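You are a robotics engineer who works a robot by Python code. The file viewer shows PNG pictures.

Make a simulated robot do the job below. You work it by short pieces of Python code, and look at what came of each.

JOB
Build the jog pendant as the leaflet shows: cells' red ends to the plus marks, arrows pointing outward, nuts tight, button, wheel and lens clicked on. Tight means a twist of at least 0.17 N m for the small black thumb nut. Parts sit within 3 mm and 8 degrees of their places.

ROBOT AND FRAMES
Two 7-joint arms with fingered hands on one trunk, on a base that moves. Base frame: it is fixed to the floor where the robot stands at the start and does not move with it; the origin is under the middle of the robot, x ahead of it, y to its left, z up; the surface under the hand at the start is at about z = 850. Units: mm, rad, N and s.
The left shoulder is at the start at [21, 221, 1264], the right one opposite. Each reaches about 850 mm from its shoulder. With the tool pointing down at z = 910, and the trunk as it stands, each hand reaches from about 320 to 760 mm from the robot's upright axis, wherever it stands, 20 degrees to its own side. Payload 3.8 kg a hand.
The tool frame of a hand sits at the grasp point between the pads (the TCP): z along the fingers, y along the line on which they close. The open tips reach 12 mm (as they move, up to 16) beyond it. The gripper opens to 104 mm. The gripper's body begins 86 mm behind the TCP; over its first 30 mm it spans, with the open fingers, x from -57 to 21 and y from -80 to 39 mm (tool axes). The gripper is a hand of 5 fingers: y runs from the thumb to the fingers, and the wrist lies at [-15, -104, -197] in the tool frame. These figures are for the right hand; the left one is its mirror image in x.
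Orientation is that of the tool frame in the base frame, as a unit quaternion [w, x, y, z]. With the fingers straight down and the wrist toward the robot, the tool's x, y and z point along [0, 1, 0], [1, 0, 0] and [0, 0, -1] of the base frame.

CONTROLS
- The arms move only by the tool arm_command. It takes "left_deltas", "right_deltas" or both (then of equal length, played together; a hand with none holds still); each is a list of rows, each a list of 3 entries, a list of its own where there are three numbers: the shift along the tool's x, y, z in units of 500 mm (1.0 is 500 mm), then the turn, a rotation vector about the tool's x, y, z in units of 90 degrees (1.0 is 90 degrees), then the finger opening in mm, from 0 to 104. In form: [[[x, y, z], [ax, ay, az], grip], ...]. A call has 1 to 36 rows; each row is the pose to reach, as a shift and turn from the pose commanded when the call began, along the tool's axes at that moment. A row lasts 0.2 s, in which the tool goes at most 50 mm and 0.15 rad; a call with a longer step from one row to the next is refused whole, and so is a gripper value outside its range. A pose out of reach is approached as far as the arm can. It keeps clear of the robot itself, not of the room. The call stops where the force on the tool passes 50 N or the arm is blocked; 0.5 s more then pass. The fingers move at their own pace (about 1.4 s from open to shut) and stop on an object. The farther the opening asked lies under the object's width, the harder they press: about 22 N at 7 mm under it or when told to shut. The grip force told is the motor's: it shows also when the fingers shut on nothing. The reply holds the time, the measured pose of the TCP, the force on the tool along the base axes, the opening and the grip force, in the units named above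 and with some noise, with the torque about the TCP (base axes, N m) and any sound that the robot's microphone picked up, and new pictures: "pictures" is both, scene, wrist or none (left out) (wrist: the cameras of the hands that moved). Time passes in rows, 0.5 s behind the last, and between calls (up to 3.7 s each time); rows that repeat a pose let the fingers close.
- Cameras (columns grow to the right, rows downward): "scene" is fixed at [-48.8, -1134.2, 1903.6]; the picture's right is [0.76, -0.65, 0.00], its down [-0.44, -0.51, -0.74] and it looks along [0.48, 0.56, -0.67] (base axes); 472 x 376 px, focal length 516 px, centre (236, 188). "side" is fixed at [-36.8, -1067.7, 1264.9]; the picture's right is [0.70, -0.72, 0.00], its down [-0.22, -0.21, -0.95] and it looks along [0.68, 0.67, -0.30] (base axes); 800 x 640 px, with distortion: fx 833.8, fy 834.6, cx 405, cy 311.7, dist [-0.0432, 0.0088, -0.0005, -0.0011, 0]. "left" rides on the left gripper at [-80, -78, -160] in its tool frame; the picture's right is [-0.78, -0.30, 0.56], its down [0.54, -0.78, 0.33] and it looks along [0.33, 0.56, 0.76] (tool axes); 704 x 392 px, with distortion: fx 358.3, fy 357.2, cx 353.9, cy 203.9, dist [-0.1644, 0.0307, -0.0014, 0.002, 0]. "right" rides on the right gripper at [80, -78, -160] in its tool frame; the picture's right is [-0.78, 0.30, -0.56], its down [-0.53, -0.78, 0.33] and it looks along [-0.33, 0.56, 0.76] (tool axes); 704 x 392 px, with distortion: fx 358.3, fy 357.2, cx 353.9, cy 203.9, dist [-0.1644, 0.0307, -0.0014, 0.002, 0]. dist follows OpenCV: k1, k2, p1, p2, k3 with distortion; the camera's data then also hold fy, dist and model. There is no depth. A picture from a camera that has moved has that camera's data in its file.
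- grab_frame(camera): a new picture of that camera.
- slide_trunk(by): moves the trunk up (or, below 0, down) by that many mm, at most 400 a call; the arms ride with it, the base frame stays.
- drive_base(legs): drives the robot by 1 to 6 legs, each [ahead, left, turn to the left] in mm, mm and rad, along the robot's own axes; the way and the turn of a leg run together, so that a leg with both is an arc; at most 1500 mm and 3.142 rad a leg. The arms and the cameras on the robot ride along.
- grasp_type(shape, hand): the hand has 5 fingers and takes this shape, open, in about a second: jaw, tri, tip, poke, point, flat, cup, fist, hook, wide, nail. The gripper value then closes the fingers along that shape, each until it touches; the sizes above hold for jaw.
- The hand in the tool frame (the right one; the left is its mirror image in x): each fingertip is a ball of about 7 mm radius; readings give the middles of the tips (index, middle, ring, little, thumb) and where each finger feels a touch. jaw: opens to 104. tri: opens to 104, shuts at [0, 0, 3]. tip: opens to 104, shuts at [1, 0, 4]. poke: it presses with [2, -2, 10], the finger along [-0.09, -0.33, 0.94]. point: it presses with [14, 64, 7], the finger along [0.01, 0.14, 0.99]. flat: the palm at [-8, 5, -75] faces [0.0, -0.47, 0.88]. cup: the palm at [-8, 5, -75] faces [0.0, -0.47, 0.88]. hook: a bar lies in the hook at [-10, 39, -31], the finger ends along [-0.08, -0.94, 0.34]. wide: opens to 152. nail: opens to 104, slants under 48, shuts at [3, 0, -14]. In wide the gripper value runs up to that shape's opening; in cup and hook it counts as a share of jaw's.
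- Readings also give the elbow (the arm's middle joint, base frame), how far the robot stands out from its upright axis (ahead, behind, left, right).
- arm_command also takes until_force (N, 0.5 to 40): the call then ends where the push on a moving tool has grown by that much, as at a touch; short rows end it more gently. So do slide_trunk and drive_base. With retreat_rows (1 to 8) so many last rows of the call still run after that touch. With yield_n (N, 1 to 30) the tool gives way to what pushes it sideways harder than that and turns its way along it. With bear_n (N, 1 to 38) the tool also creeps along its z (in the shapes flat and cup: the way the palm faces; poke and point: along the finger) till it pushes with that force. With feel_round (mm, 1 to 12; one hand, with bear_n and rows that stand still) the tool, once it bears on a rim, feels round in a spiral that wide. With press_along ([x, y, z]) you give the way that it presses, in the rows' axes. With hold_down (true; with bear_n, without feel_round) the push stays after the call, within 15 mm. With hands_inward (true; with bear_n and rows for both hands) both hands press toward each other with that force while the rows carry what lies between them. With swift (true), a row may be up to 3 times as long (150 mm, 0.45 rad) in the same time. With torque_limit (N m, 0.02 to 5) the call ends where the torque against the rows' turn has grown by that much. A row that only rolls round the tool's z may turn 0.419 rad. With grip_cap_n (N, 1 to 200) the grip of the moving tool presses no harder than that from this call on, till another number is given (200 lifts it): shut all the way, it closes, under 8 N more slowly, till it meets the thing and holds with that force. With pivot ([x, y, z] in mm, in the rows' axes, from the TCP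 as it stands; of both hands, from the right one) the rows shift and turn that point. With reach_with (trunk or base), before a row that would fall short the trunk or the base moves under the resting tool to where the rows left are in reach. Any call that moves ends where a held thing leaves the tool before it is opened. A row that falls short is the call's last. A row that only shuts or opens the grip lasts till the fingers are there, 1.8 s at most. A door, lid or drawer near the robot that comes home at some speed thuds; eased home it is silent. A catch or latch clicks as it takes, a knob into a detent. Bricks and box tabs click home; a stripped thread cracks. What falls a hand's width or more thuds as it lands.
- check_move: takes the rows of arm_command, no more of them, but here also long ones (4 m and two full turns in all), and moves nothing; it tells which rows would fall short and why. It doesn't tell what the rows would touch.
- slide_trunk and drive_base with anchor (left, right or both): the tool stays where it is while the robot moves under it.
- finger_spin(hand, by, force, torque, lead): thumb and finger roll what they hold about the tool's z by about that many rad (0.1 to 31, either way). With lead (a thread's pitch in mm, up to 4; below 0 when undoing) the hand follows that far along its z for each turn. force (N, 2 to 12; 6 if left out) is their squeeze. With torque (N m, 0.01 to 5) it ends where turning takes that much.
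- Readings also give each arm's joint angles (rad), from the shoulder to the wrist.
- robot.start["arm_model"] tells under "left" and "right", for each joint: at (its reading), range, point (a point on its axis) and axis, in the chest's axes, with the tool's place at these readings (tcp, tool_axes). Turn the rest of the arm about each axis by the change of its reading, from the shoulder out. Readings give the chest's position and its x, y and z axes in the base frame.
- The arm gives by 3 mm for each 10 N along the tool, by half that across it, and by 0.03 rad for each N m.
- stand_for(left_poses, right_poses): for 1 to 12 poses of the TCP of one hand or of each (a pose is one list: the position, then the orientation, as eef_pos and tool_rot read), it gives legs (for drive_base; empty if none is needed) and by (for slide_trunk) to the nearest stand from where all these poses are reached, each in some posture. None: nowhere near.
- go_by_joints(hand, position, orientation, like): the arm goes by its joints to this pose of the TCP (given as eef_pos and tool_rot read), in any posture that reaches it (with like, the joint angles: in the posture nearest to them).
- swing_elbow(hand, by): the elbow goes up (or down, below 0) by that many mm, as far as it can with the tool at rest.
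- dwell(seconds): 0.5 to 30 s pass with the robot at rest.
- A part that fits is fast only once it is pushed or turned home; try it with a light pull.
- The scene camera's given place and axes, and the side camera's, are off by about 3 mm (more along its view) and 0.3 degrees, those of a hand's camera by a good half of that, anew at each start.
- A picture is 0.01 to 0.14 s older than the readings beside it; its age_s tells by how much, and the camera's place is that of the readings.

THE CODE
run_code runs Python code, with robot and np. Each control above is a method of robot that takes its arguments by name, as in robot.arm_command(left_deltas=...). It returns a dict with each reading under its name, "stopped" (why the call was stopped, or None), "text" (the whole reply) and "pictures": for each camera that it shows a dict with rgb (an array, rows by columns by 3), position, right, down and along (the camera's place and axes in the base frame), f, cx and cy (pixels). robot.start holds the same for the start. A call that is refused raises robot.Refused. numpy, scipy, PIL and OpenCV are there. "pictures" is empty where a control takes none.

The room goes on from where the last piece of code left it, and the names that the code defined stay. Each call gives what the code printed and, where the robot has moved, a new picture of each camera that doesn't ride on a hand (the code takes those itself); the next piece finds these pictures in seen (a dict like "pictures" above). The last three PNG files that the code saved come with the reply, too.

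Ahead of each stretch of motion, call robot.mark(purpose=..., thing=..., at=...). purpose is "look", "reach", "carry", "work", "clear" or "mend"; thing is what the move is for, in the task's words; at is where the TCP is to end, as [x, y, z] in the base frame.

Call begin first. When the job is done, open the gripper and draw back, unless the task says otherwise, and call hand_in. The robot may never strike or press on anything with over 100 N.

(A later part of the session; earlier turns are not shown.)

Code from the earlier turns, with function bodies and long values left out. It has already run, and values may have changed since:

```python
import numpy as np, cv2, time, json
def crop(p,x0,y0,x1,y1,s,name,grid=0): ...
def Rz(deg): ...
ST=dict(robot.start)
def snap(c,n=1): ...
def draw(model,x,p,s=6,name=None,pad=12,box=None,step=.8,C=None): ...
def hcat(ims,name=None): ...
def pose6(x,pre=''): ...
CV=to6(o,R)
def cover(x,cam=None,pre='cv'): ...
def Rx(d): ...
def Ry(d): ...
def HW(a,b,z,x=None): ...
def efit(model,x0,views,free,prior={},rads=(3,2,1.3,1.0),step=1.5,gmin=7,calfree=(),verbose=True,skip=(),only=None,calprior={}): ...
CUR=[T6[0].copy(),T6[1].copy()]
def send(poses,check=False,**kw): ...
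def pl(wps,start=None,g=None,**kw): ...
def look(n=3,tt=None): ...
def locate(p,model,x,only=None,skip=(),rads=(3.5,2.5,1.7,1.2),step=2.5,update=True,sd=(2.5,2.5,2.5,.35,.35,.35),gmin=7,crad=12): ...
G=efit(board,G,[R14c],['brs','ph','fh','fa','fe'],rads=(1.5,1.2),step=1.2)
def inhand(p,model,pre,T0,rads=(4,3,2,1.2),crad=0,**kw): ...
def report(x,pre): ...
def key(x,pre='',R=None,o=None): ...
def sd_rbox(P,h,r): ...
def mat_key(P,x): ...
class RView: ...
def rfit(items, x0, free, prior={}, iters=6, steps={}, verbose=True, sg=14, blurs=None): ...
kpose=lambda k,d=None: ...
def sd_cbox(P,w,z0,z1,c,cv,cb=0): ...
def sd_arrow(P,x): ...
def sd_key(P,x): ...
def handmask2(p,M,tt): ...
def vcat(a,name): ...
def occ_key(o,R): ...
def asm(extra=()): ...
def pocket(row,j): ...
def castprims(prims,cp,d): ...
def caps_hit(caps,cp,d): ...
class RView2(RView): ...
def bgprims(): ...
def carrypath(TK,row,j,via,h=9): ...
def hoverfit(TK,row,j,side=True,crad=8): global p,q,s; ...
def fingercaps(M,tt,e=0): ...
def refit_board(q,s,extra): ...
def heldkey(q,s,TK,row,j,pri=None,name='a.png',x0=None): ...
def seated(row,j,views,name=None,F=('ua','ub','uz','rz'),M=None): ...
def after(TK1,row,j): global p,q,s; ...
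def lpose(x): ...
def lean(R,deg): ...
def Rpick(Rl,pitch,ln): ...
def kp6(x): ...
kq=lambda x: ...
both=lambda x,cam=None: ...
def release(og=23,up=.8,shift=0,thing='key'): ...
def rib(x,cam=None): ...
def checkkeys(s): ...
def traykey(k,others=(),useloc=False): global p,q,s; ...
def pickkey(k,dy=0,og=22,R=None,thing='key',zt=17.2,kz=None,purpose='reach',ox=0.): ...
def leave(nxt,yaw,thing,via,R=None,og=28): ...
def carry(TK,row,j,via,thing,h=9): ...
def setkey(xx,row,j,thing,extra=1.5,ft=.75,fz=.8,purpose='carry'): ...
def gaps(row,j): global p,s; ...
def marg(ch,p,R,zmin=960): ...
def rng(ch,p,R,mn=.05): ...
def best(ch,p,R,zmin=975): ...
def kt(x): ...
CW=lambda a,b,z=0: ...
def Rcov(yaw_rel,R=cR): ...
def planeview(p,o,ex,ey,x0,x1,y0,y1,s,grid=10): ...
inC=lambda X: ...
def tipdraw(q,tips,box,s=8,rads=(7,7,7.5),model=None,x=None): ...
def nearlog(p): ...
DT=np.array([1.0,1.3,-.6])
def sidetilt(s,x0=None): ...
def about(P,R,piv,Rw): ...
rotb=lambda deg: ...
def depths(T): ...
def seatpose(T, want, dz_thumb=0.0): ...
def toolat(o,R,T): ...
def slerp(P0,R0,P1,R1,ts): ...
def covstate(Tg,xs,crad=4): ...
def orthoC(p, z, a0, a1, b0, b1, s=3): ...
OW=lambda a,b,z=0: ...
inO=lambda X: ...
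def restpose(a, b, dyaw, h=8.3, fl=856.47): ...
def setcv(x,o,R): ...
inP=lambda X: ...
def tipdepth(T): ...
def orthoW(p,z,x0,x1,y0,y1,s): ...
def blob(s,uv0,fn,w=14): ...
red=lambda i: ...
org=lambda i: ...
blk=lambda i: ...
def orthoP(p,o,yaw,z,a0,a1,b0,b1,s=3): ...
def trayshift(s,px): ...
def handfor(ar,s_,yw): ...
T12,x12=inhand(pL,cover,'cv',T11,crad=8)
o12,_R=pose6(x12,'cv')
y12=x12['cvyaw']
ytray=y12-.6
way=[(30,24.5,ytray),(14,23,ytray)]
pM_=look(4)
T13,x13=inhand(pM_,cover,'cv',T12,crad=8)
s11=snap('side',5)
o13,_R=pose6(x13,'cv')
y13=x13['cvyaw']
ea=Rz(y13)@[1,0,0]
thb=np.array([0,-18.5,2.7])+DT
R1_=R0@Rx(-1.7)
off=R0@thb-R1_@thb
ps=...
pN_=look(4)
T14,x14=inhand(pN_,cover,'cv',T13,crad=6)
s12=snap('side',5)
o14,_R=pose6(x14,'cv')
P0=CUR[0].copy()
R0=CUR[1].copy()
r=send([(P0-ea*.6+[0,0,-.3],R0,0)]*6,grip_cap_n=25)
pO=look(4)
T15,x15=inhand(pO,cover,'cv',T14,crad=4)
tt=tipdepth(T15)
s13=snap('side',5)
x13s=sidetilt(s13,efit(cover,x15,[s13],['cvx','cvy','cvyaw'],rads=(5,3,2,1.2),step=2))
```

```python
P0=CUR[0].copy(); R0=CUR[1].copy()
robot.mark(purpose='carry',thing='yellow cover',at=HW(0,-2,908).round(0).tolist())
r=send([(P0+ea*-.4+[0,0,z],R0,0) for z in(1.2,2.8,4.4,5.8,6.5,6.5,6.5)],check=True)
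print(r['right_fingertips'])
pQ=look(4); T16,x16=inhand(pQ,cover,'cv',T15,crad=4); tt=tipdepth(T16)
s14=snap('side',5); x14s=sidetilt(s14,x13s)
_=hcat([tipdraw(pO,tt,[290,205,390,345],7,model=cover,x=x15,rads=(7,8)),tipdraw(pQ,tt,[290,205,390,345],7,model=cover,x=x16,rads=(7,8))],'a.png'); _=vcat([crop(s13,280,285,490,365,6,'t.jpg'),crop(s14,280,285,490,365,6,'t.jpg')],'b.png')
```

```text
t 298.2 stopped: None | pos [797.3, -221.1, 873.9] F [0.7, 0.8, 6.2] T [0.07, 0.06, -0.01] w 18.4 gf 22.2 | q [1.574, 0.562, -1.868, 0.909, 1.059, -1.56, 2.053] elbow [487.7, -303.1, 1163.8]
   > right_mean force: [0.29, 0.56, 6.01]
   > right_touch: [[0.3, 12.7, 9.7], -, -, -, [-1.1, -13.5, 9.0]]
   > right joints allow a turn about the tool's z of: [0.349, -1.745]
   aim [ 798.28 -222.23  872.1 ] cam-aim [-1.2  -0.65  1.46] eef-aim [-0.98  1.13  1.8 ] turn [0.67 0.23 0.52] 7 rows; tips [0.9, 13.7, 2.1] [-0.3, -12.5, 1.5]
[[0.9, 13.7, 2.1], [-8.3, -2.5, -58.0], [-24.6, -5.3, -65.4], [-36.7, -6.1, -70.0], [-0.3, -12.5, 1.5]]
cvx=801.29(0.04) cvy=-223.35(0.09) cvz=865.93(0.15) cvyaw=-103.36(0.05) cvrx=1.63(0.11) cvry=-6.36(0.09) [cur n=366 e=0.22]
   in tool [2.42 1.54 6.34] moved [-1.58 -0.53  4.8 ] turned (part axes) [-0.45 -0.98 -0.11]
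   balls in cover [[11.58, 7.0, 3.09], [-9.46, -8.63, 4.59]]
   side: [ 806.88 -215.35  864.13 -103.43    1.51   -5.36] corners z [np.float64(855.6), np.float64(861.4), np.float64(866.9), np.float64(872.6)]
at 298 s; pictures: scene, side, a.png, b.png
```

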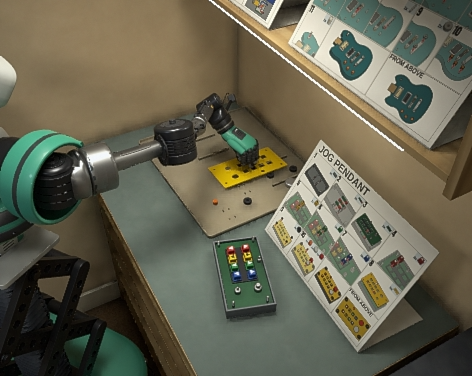

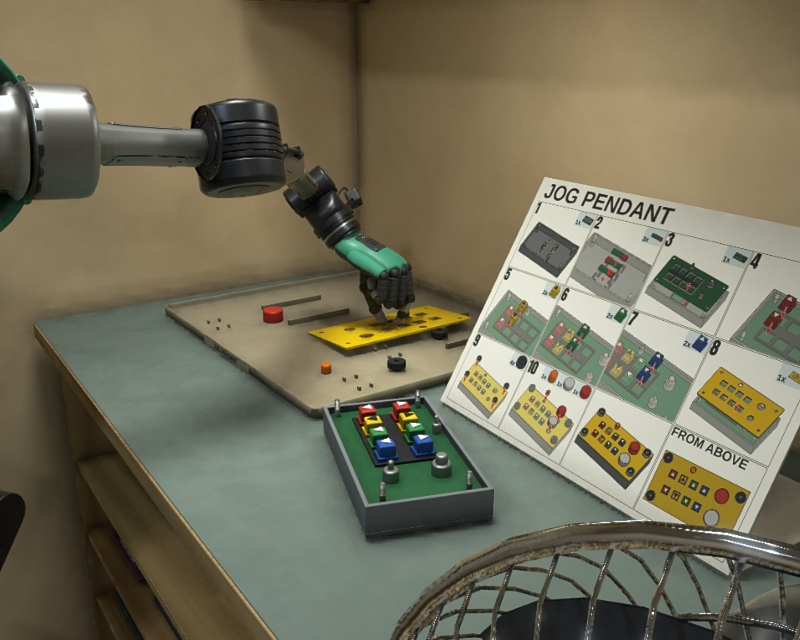

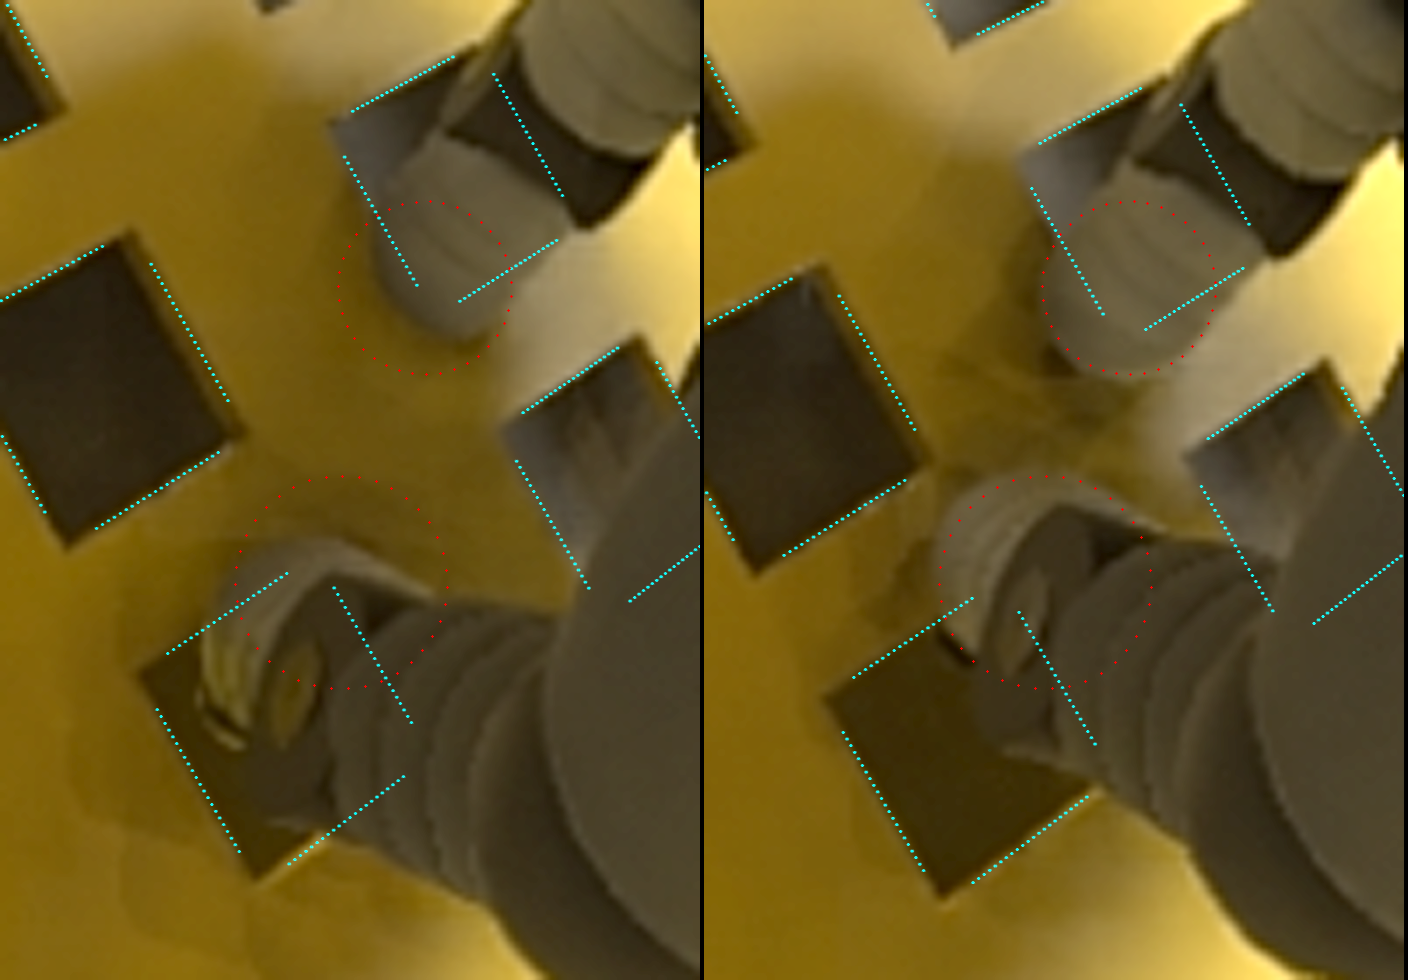

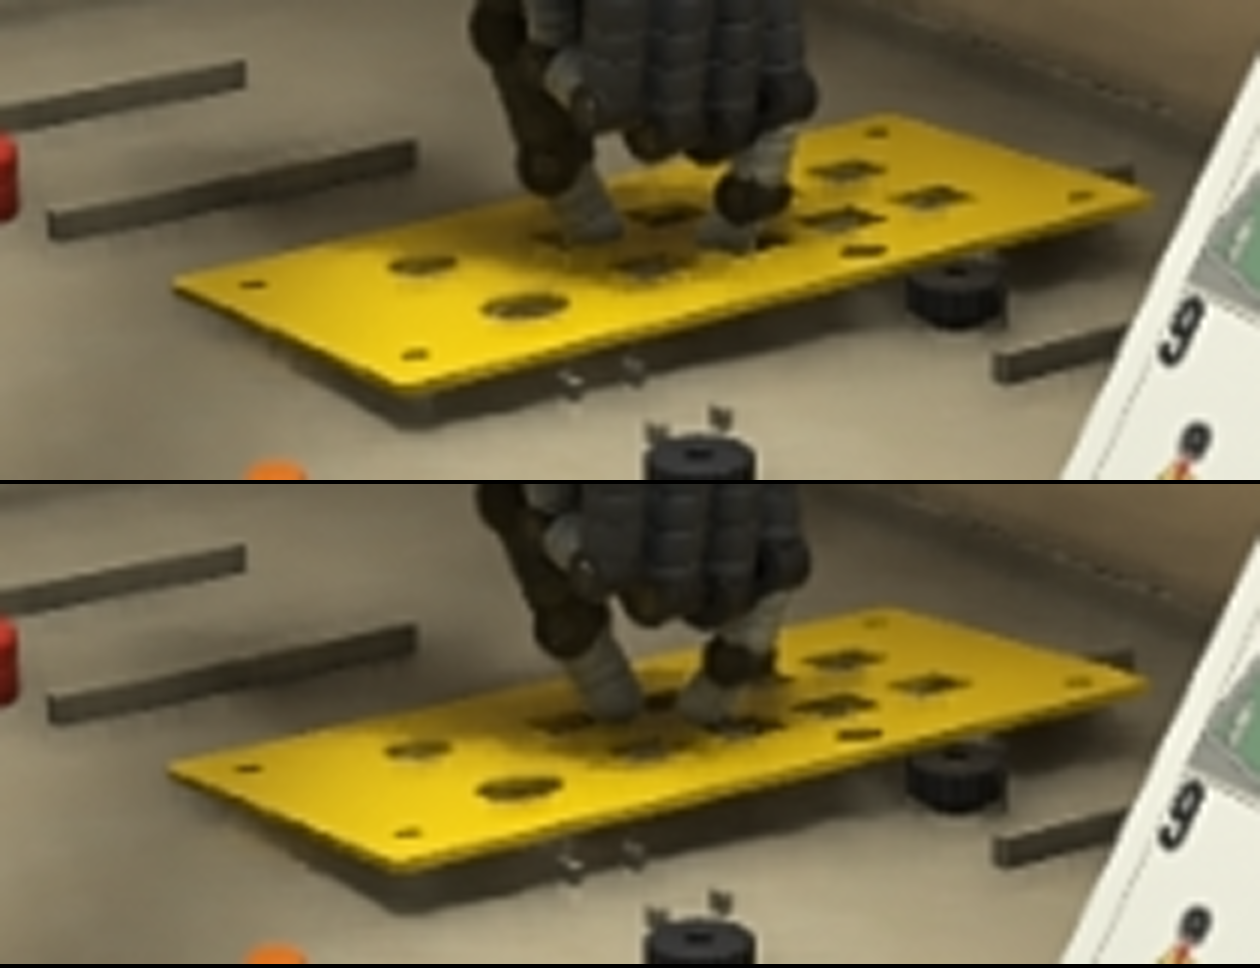

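```python
P0=CUR[0].copy(); R0=CUR[1].copy()
r=send([(P0+[0,0,z],R0,0) for z in(-1.2,-2.5,-2.5,-2.5,-2.5)])
print(r['right_fingertips'])
pR_=look(4); T17,x17=inhand(pR_,cover,'cv',T16,crad=4)
def tips_in(T):
    tt=np.array(ST['right_fingertips'])[[0,4]]+DT+[0,0,-.2]; print('   tips in cover',[(T[1].T@(t-T[0])).round(1).tolist() for t in tt])
    c=ST.get('right_touch'); print('   touch in cover',[None if c[i] is None else (T[1].T@(np.array(c[i])+DT+[0,0,-.2]-T[0])).round(1).tolist() for i in(0,4)]); return tt
tt=tips_in(T17)
s15=snap('side',5)
_=hcat([tipdraw(pQ,tt,[290,205,390,345],7,model=cover,x=x16,rads=(7,8)),tipdraw(pR_,tt,[290,205,390,345],7,model=cover,x=x17,rads=(7,8))],'a.png'); _=vcat([crop(s14,300,290,480,360,7,'t.jpg'),crop(s15,300,290,480,360,7,'t.jpg')],'b.png')
```

```text
t 299.3 stopped: None | pos [797.3, -221.0, 873.8] F [-0.2, 1.9, 9.0] T [0.03, 0.03, 0.0] w 18.0 gf 21.8 | q [1.574, 0.562, -1.866, 0.908, 1.058, -1.559, 2.053] elbow [489.7, -302.9, 1158.7]
   > right_mean force: [-0.53, 1.84, 9.79]
   > right_touch: [[0.1, 13.1, 9.3], -, -, -, [-0.9, -12.8, 9.5]]
   > right joints allow a turn about the tool's z of: [0.349, -1.745]
   aim [ 798.28 -222.23  869.6 ] cam-aim [-1.19 -0.7   3.89] eef-aim [-0.98  1.23  4.2 ] turn [0.73 0.15 0.52] 5 rows; tips [0.9, 13.7, 2.1] [-0.3, -12.5, 1.5]
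[[0.9, 13.7, 2.1], [-8.3, -2.5, -58.0], [-24.6, -5.3, -65.4], [-36.7, -6.1, -70.0], [-0.3, -12.5, 1.5]]
cvx=801.33(0.04) cvy=-223.42(0.09) cvz=863.48(0.15) cvyaw=-103.34(0.05) cvrx=1.65(0.11) cvry=-6.18(0.09) [cur n=366 e=0.22]
   in tool [2.43 1.63 6.29] moved [ 0.01  0.09 -0.05] turned (part axes) [0.03 0.18 0.01]
   tips in cover [[11.6, 6.9, 4.8], [-9.5, -8.7, 5.7]]
   touch in cover [[11.3, 6.1, -2.4], [-9.7, -9.2, -2.3]]
at 299 s; pictures: scene, side, a.png, b.png
```

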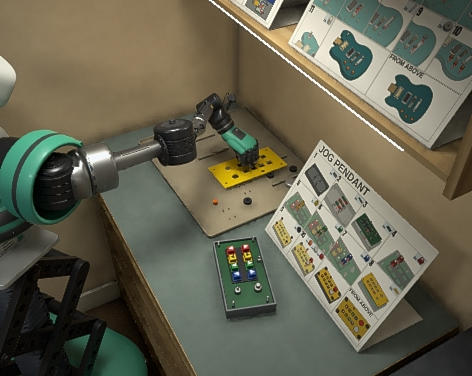

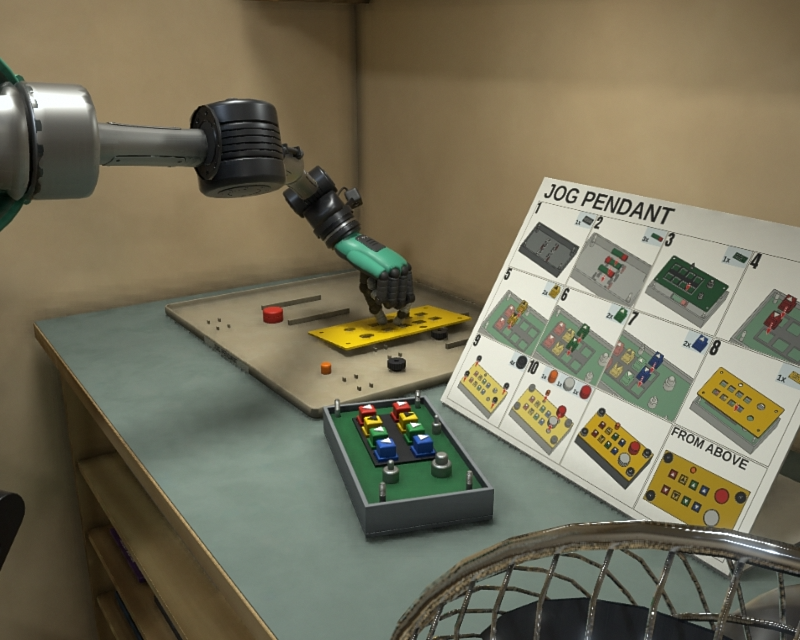

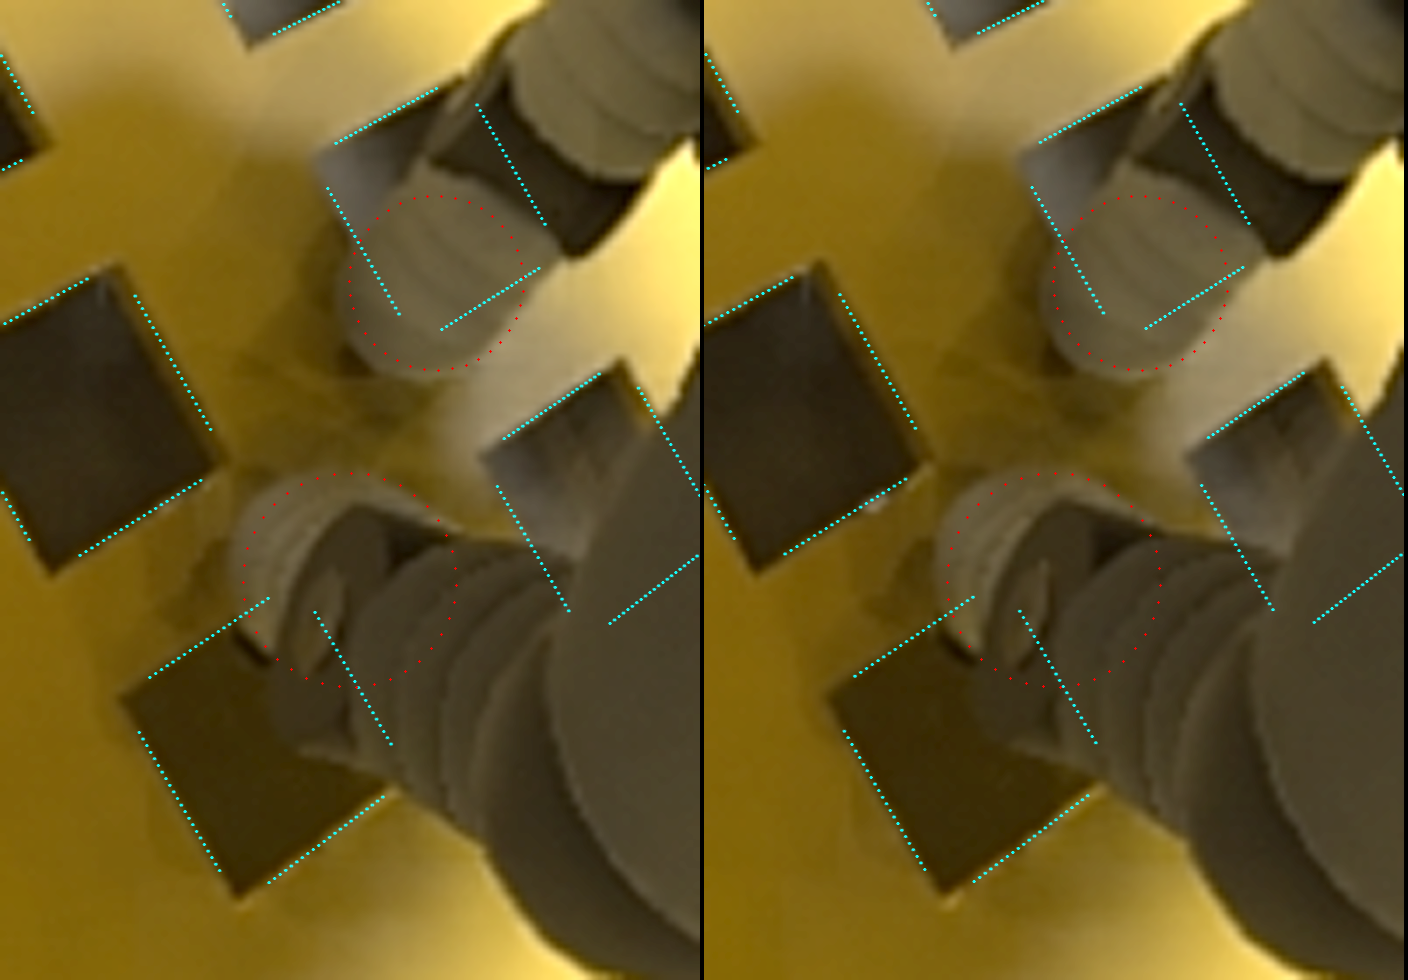

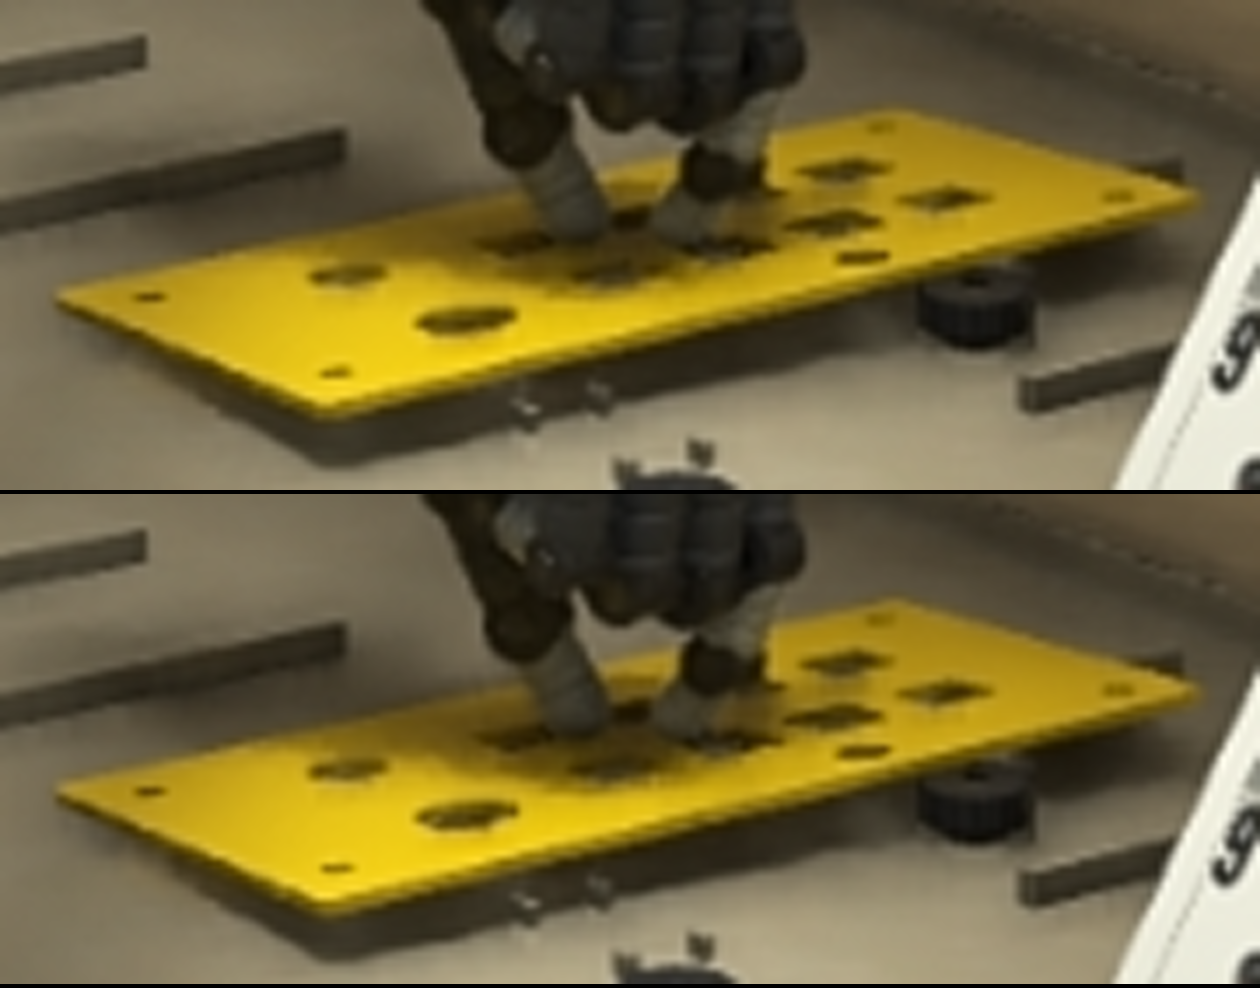

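```python
P0=CUR[0].copy(); R0=CUR[1].copy()
r=send([(P0+ea*-.5*min(1,z/5)+[0,0,z],R0,0) for z in(2,4.5,7,9,10.5,11,11,11)],check=True)
print(r['right_fingertips'])
pS_=look(4); T18,x18=inhand(pS_,cover,'cv',T17,crad=4)
if r.get('right_touch'): tt=tips_in(T18)
s16=snap('side',5); x16s=sidetilt(s16,x14s)
_=hcat([tipdraw(pR_,tt,[290,205,390,345],7,model=cover,x=x17,rads=(7,8)),tipdraw(pS_,tt,[290,205,390,345],7,model=cover,x=x18,rads=(7,8))],'a.png'); _=vcat([crop(s15,300,290,480,360,7,'t.jpg'),crop(s16,300,290,480,360,7,'t.jpg')],'b.png')
```

```text
t 301.0 stopped: None | pos [796.0, -222.0, 878.5] F [-0.3, -0.7, -1.7] T [-0.02, 0.0, 0.01] w 18.1 gf 9.9 | q [1.585, 0.572, -1.862, 0.929, 1.056, -1.574, 2.051] elbow [486.4, -309.2, 1163.4]
   > right_mean force: [-0.2, -0.1, -1.79]
   > right_touch: [[-0.3, 13.5, 9.9], -, -, -, [-2.6, -13.9, 10.0]]
   > right joints allow a turn about the tool's z of: [0.349, -2.793]
   aim [ 798.4  -221.74  880.6 ] cam-aim [-1.11 -0.91 -3.02] eef-aim [-2.4  -0.26 -2.1 ] turn [0.61 0.36 0.54] 8 rows; tips [0.7, 12.6, 3.8] [-0.9, -11.4, 2.2]
[[0.7, 12.6, 3.8], [-8.1, -2.4, -59.2], [-25.5, -4.4, -65.3], [-37.3, -5.0, -70.7], [-0.9, -11.4, 2.2]]
cvx=801.08(0.04) cvy=-223.73(0.09) cvz=873.57(0.14) cvyaw=-101.37(0.06) cvrx=5.38(0.11) cvry=-3.54(0.09) [cur n=361 e=0.19]
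   in tool [1.8  2.15 7.26] moved [-0.63  0.53  0.96] turned (part axes) [3.89 2.75 1.8 ]
   tips in cover [[10.0, 6.3, 4.1], [-9.6, -7.7, 6.1]]
   touch in cover [[11.3, 5.7, -1.9], [-10.7, -10.8, -1.6]]
   side: [ 806.9  -215.38  864.68 -101.19    2.14   -3.1 ] corners z [np.float64(857.3), np.float64(865.5), np.float64(863.8), np.float64(872.0)]
at 301 s; pictures: scene, side, a.png, b.png
```

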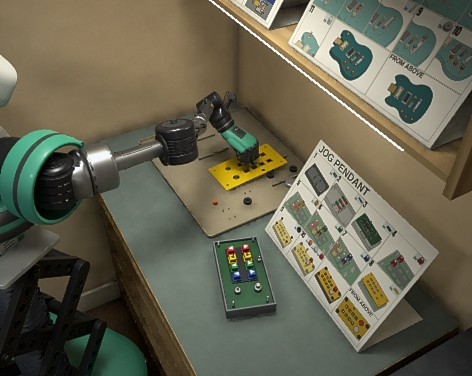

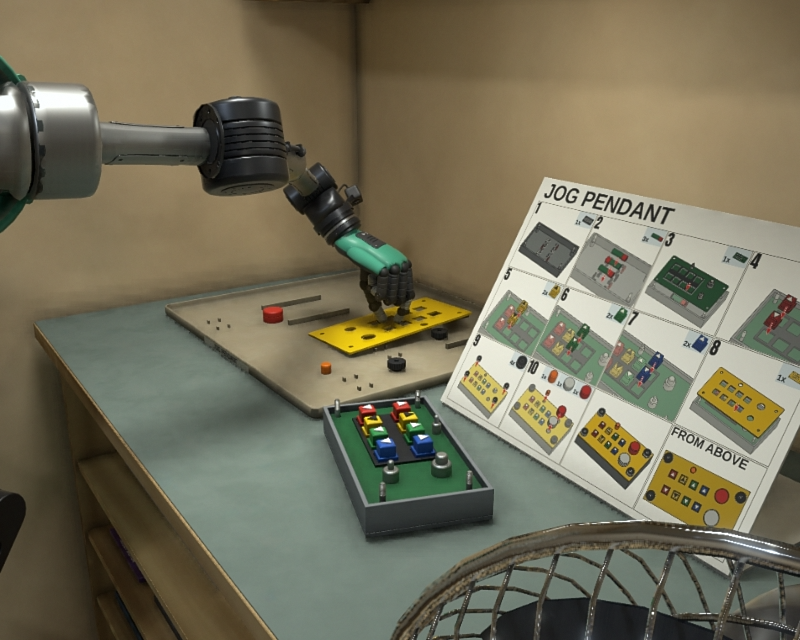

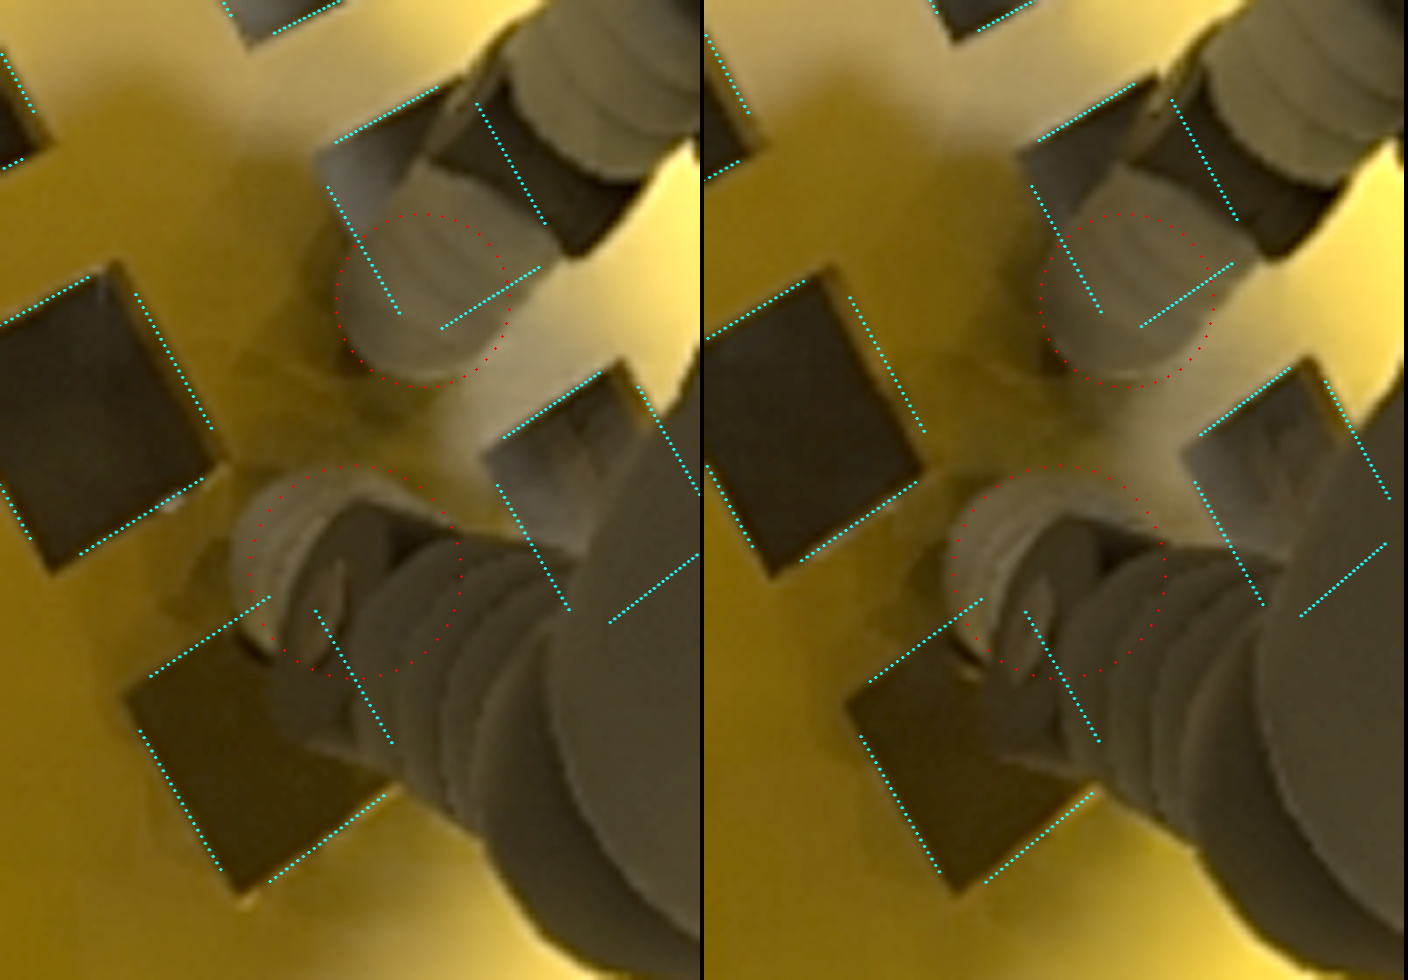

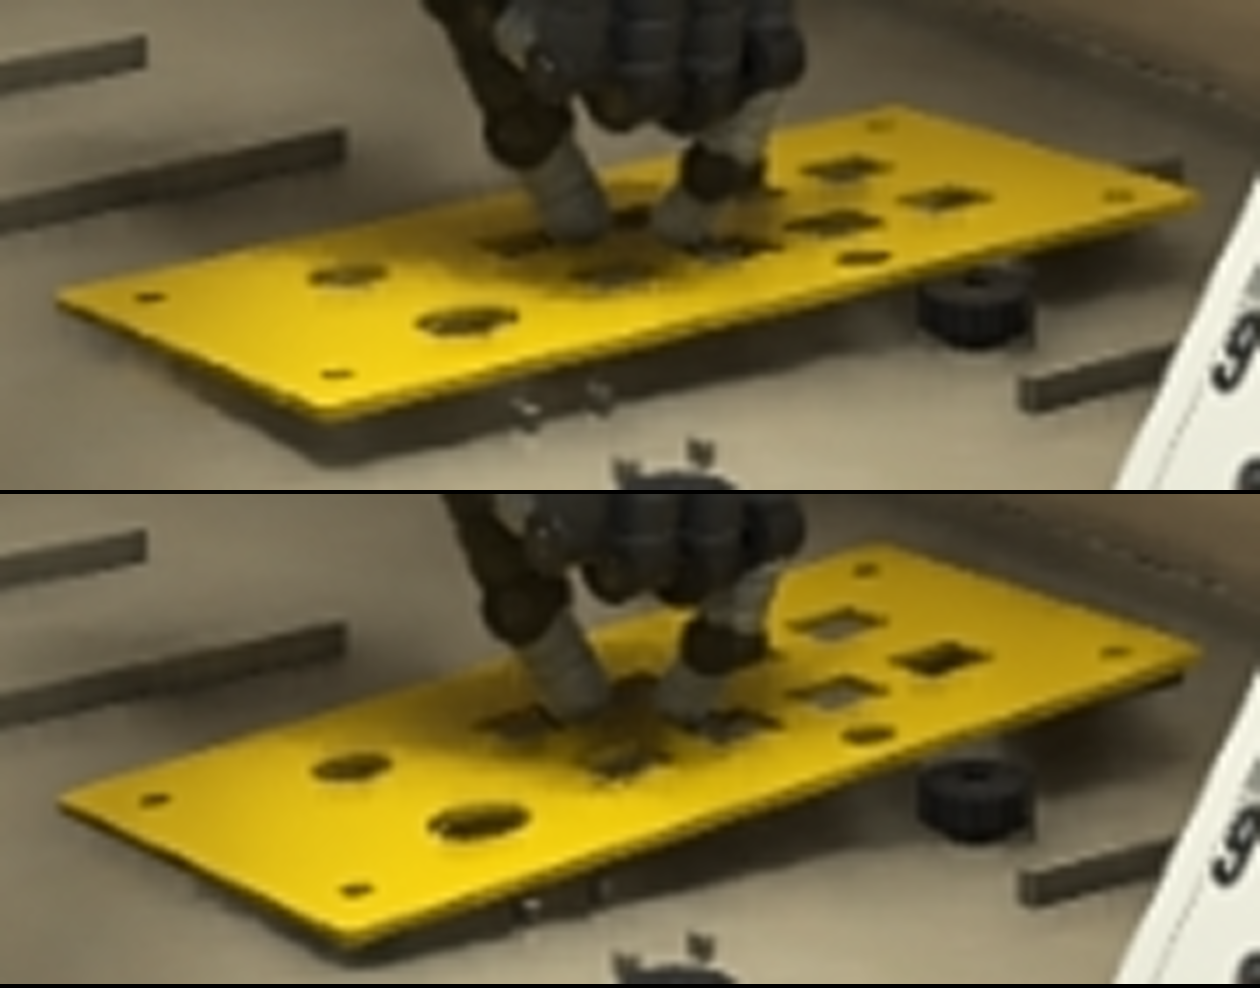

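```python
P0=CUR[0].copy(); R0=CUR[1].copy()
r=send([(P0+[0,0,z],R0,0) for z in(1,3,5,6.5,7,7,7,7)],check=True)
print(r['right_fingertips'])
pT_=look(4); T19,x19=inhand(pT_,cover,'cv',T18,crad=8,rads=(6,4,3,2,1.2))
if r.get('right_touch'): tt=tips_in(T19)
s17=snap('side',5)
_=hcat([tipdraw(pS_,tt,[290,205,390,345],7,model=cover,x=x18,rads=(7,8)),tipdraw(pT_,tt,[290,205,390,345],7,model=cover,x=x19,rads=(7,8))],'a.png'); _=vcat([crop(s16,300,280,480,365,7,'t.jpg'),crop(s17,300,280,480,365,7,'t.jpg')],'b.png')
```

```text
t 303.3 stopped: stopped in row 8 (right hand): the held thing left the tool; the commanded pose is now the measured one | pos [797.7, -221.0, 886.3] F [-0.2, 0.1, -0.2] T [0.0, 0.02, -0.02] w 0.6 gf 0.1 | q [1.597, 0.576, -1.857, 0.934, 1.054, -1.587, 2.044] elbow [488.3, -303.5, 1168.0]
   > right_mean force: [0.41, 0.12, -1.65]
   > right joints allow a turn about the tool's z of: [0.349, -2.793]
   > stopped in row 8 (right hand): the held thing left the tool; the commanded pose is now the measured one
   aim [ 798.4  -221.74  887.6 ] cam-aim [-0.67 -1.53 -1.26] eef-aim [-0.7   0.74 -1.3 ] turn [0.55 0.28 0.61] 8 rows; tips [1.4, 10.0, 3.9] [0.4, -7.3, 2.0]
[[1.4, 10.0, 3.9], [-9.1, -4.1, -47.3], [-25.5, -7.8, -55.7], [-35.2, -8.6, -61.9], [0.4, -7.3, 2.0]]
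cvx=799.20(0.14) cvy=-226.09(0.37) cvz=884.92(0.52) cvyaw=-102.40(0.21) cvrx=2.06(0.35) cvry=-3.30(0.27) [cur n=65 e=0.28]
   in tool [-0.02  4.08  1.78] moved [-1.82  1.92 -5.47] turned (part axes) [-3.38  0.17 -1.04]
at 303 s; pictures: scene, side, a.png, b.png
```

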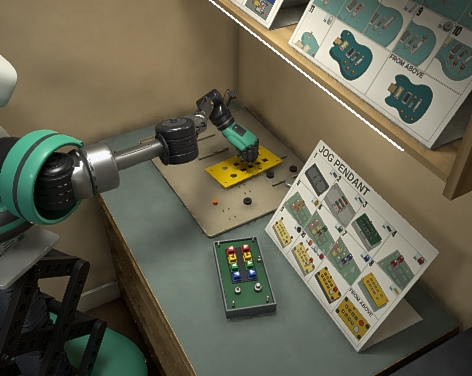

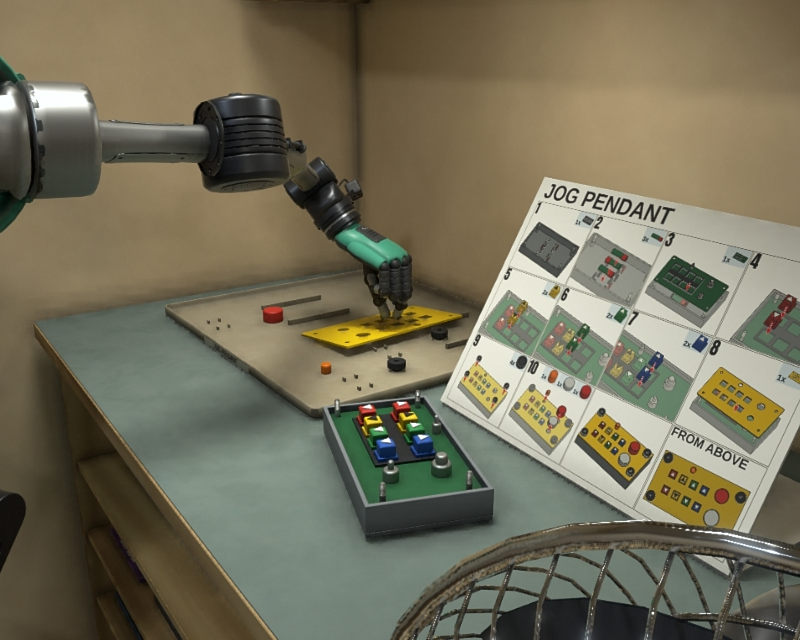

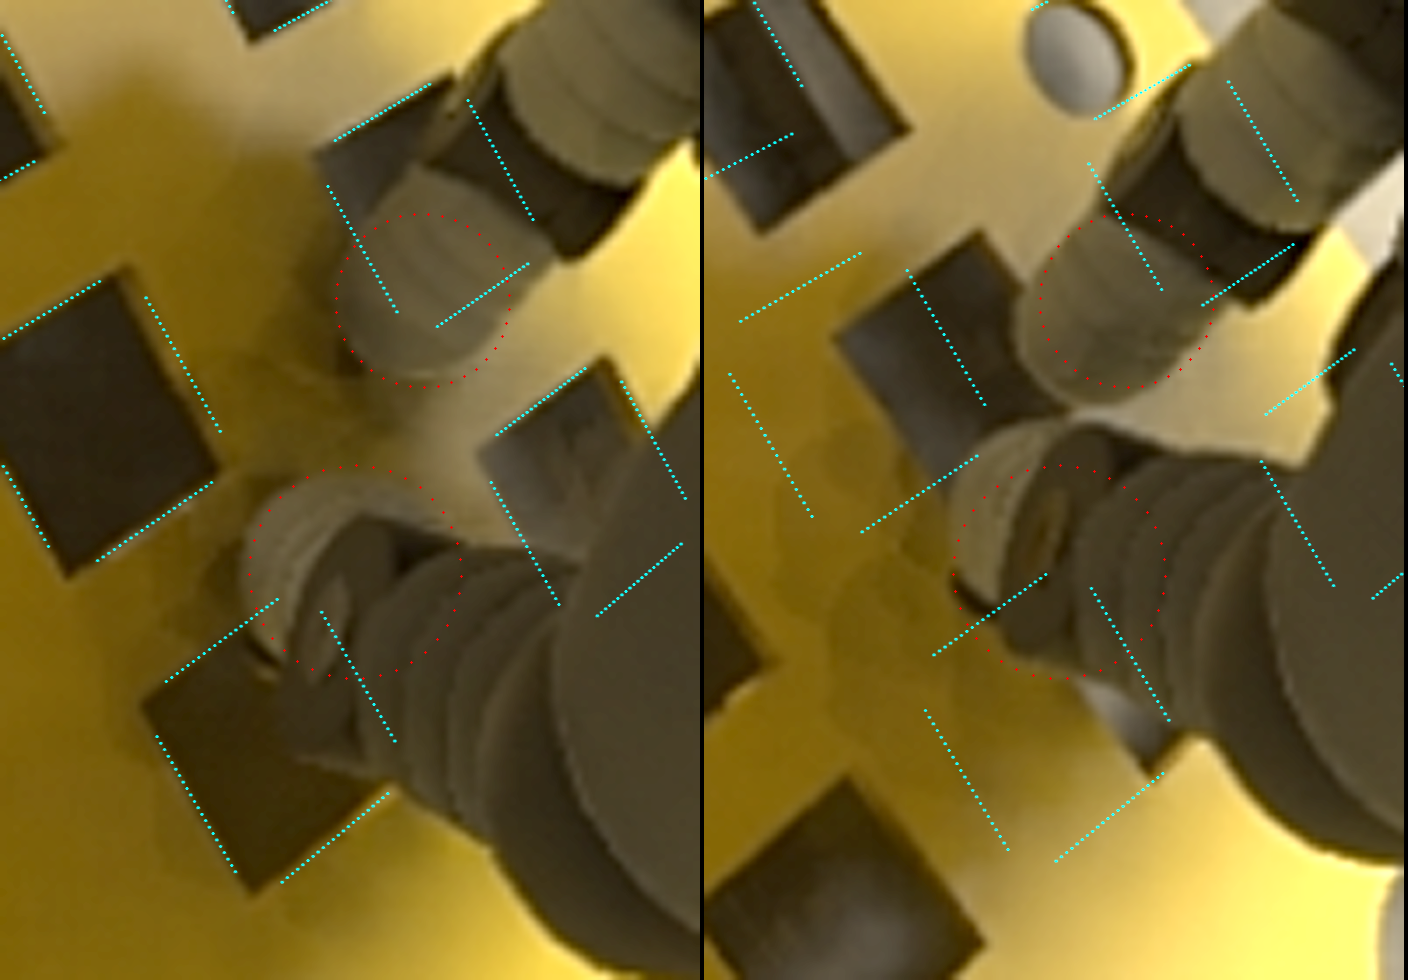

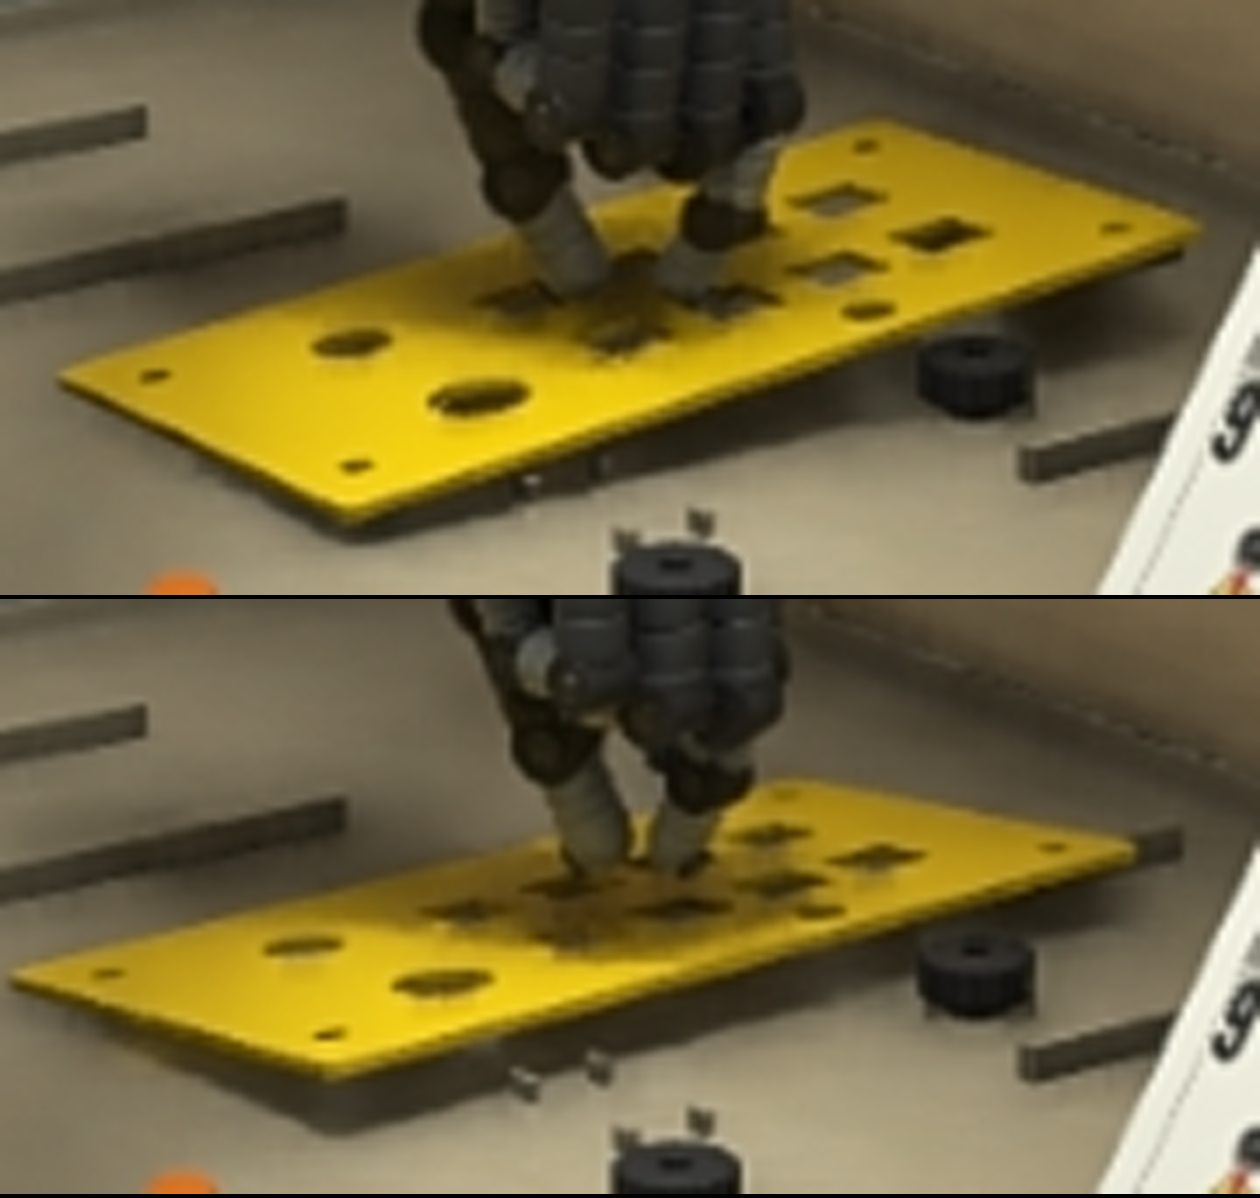

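```python
def longpose(c,yaw,tilt,fl=856.47): return np.array([c[0],c[1],fl+3+60*np.sin(np.radians(tilt))]),Rz(yaw)@Ry(-tilt)
best_=None
xg=setcv(G,*longpose((797,-208),-99,6.5))
xg=efit(cover,xg,[s17],['cvx','cvy','cvyaw'],rads=(7,5,3,2,1.2),step=2)
xg=efit(cover,xg,[s17],['cv'+k for k in CV],rads=(2,1.5,1.2),step=2,prior={'cvz':.2})
o_,R_=pose6(xg,'cv'); print([round((o_+R_@[a,b,0])[2],1) for a,b in[(-60,-110),(60,-110),(-60,110),(60,110)]])
p=look(4); qU=locate(p,cover,xg,update=False,crad=14)
_=draw(cover,xg,s17,6,'a.png')
_=hcat([orthoP(qU,o_,xg['cvyaw'],865.5,-90,140,-40,170,3.5),draw(cover,xg,qU,2)],'b.png')
```

```text
cvx=796.27(0.22) cvy=-209.61(0.19) cvyaw=-96.06(0.17) [side n=558 e=0.17]
cvx=796.31(0.46) cvy=-209.55(0.46) cvz=866.28(0.20) cvyaw=-96.34(0.26) cvrx=0.16(0.08) cvry=-6.22(0.10) [side n=556 e=0.12]
[np.float64(859.5), np.float64(872.5), np.float64(860.1), np.float64(873.1)]
 [v60 n=303 e=0.26]
   cal v60 [ 2.58  0.51  0.07 -0.12 -0.73 -0.53] sd [0.45 0.47 0.15 0.12 0.12 0.07]
   true-aim [-1.03  0.29 -0.07] turn [0.68 0.06 0.6 ]
at 303 s; pictures: a.png, b.png
```

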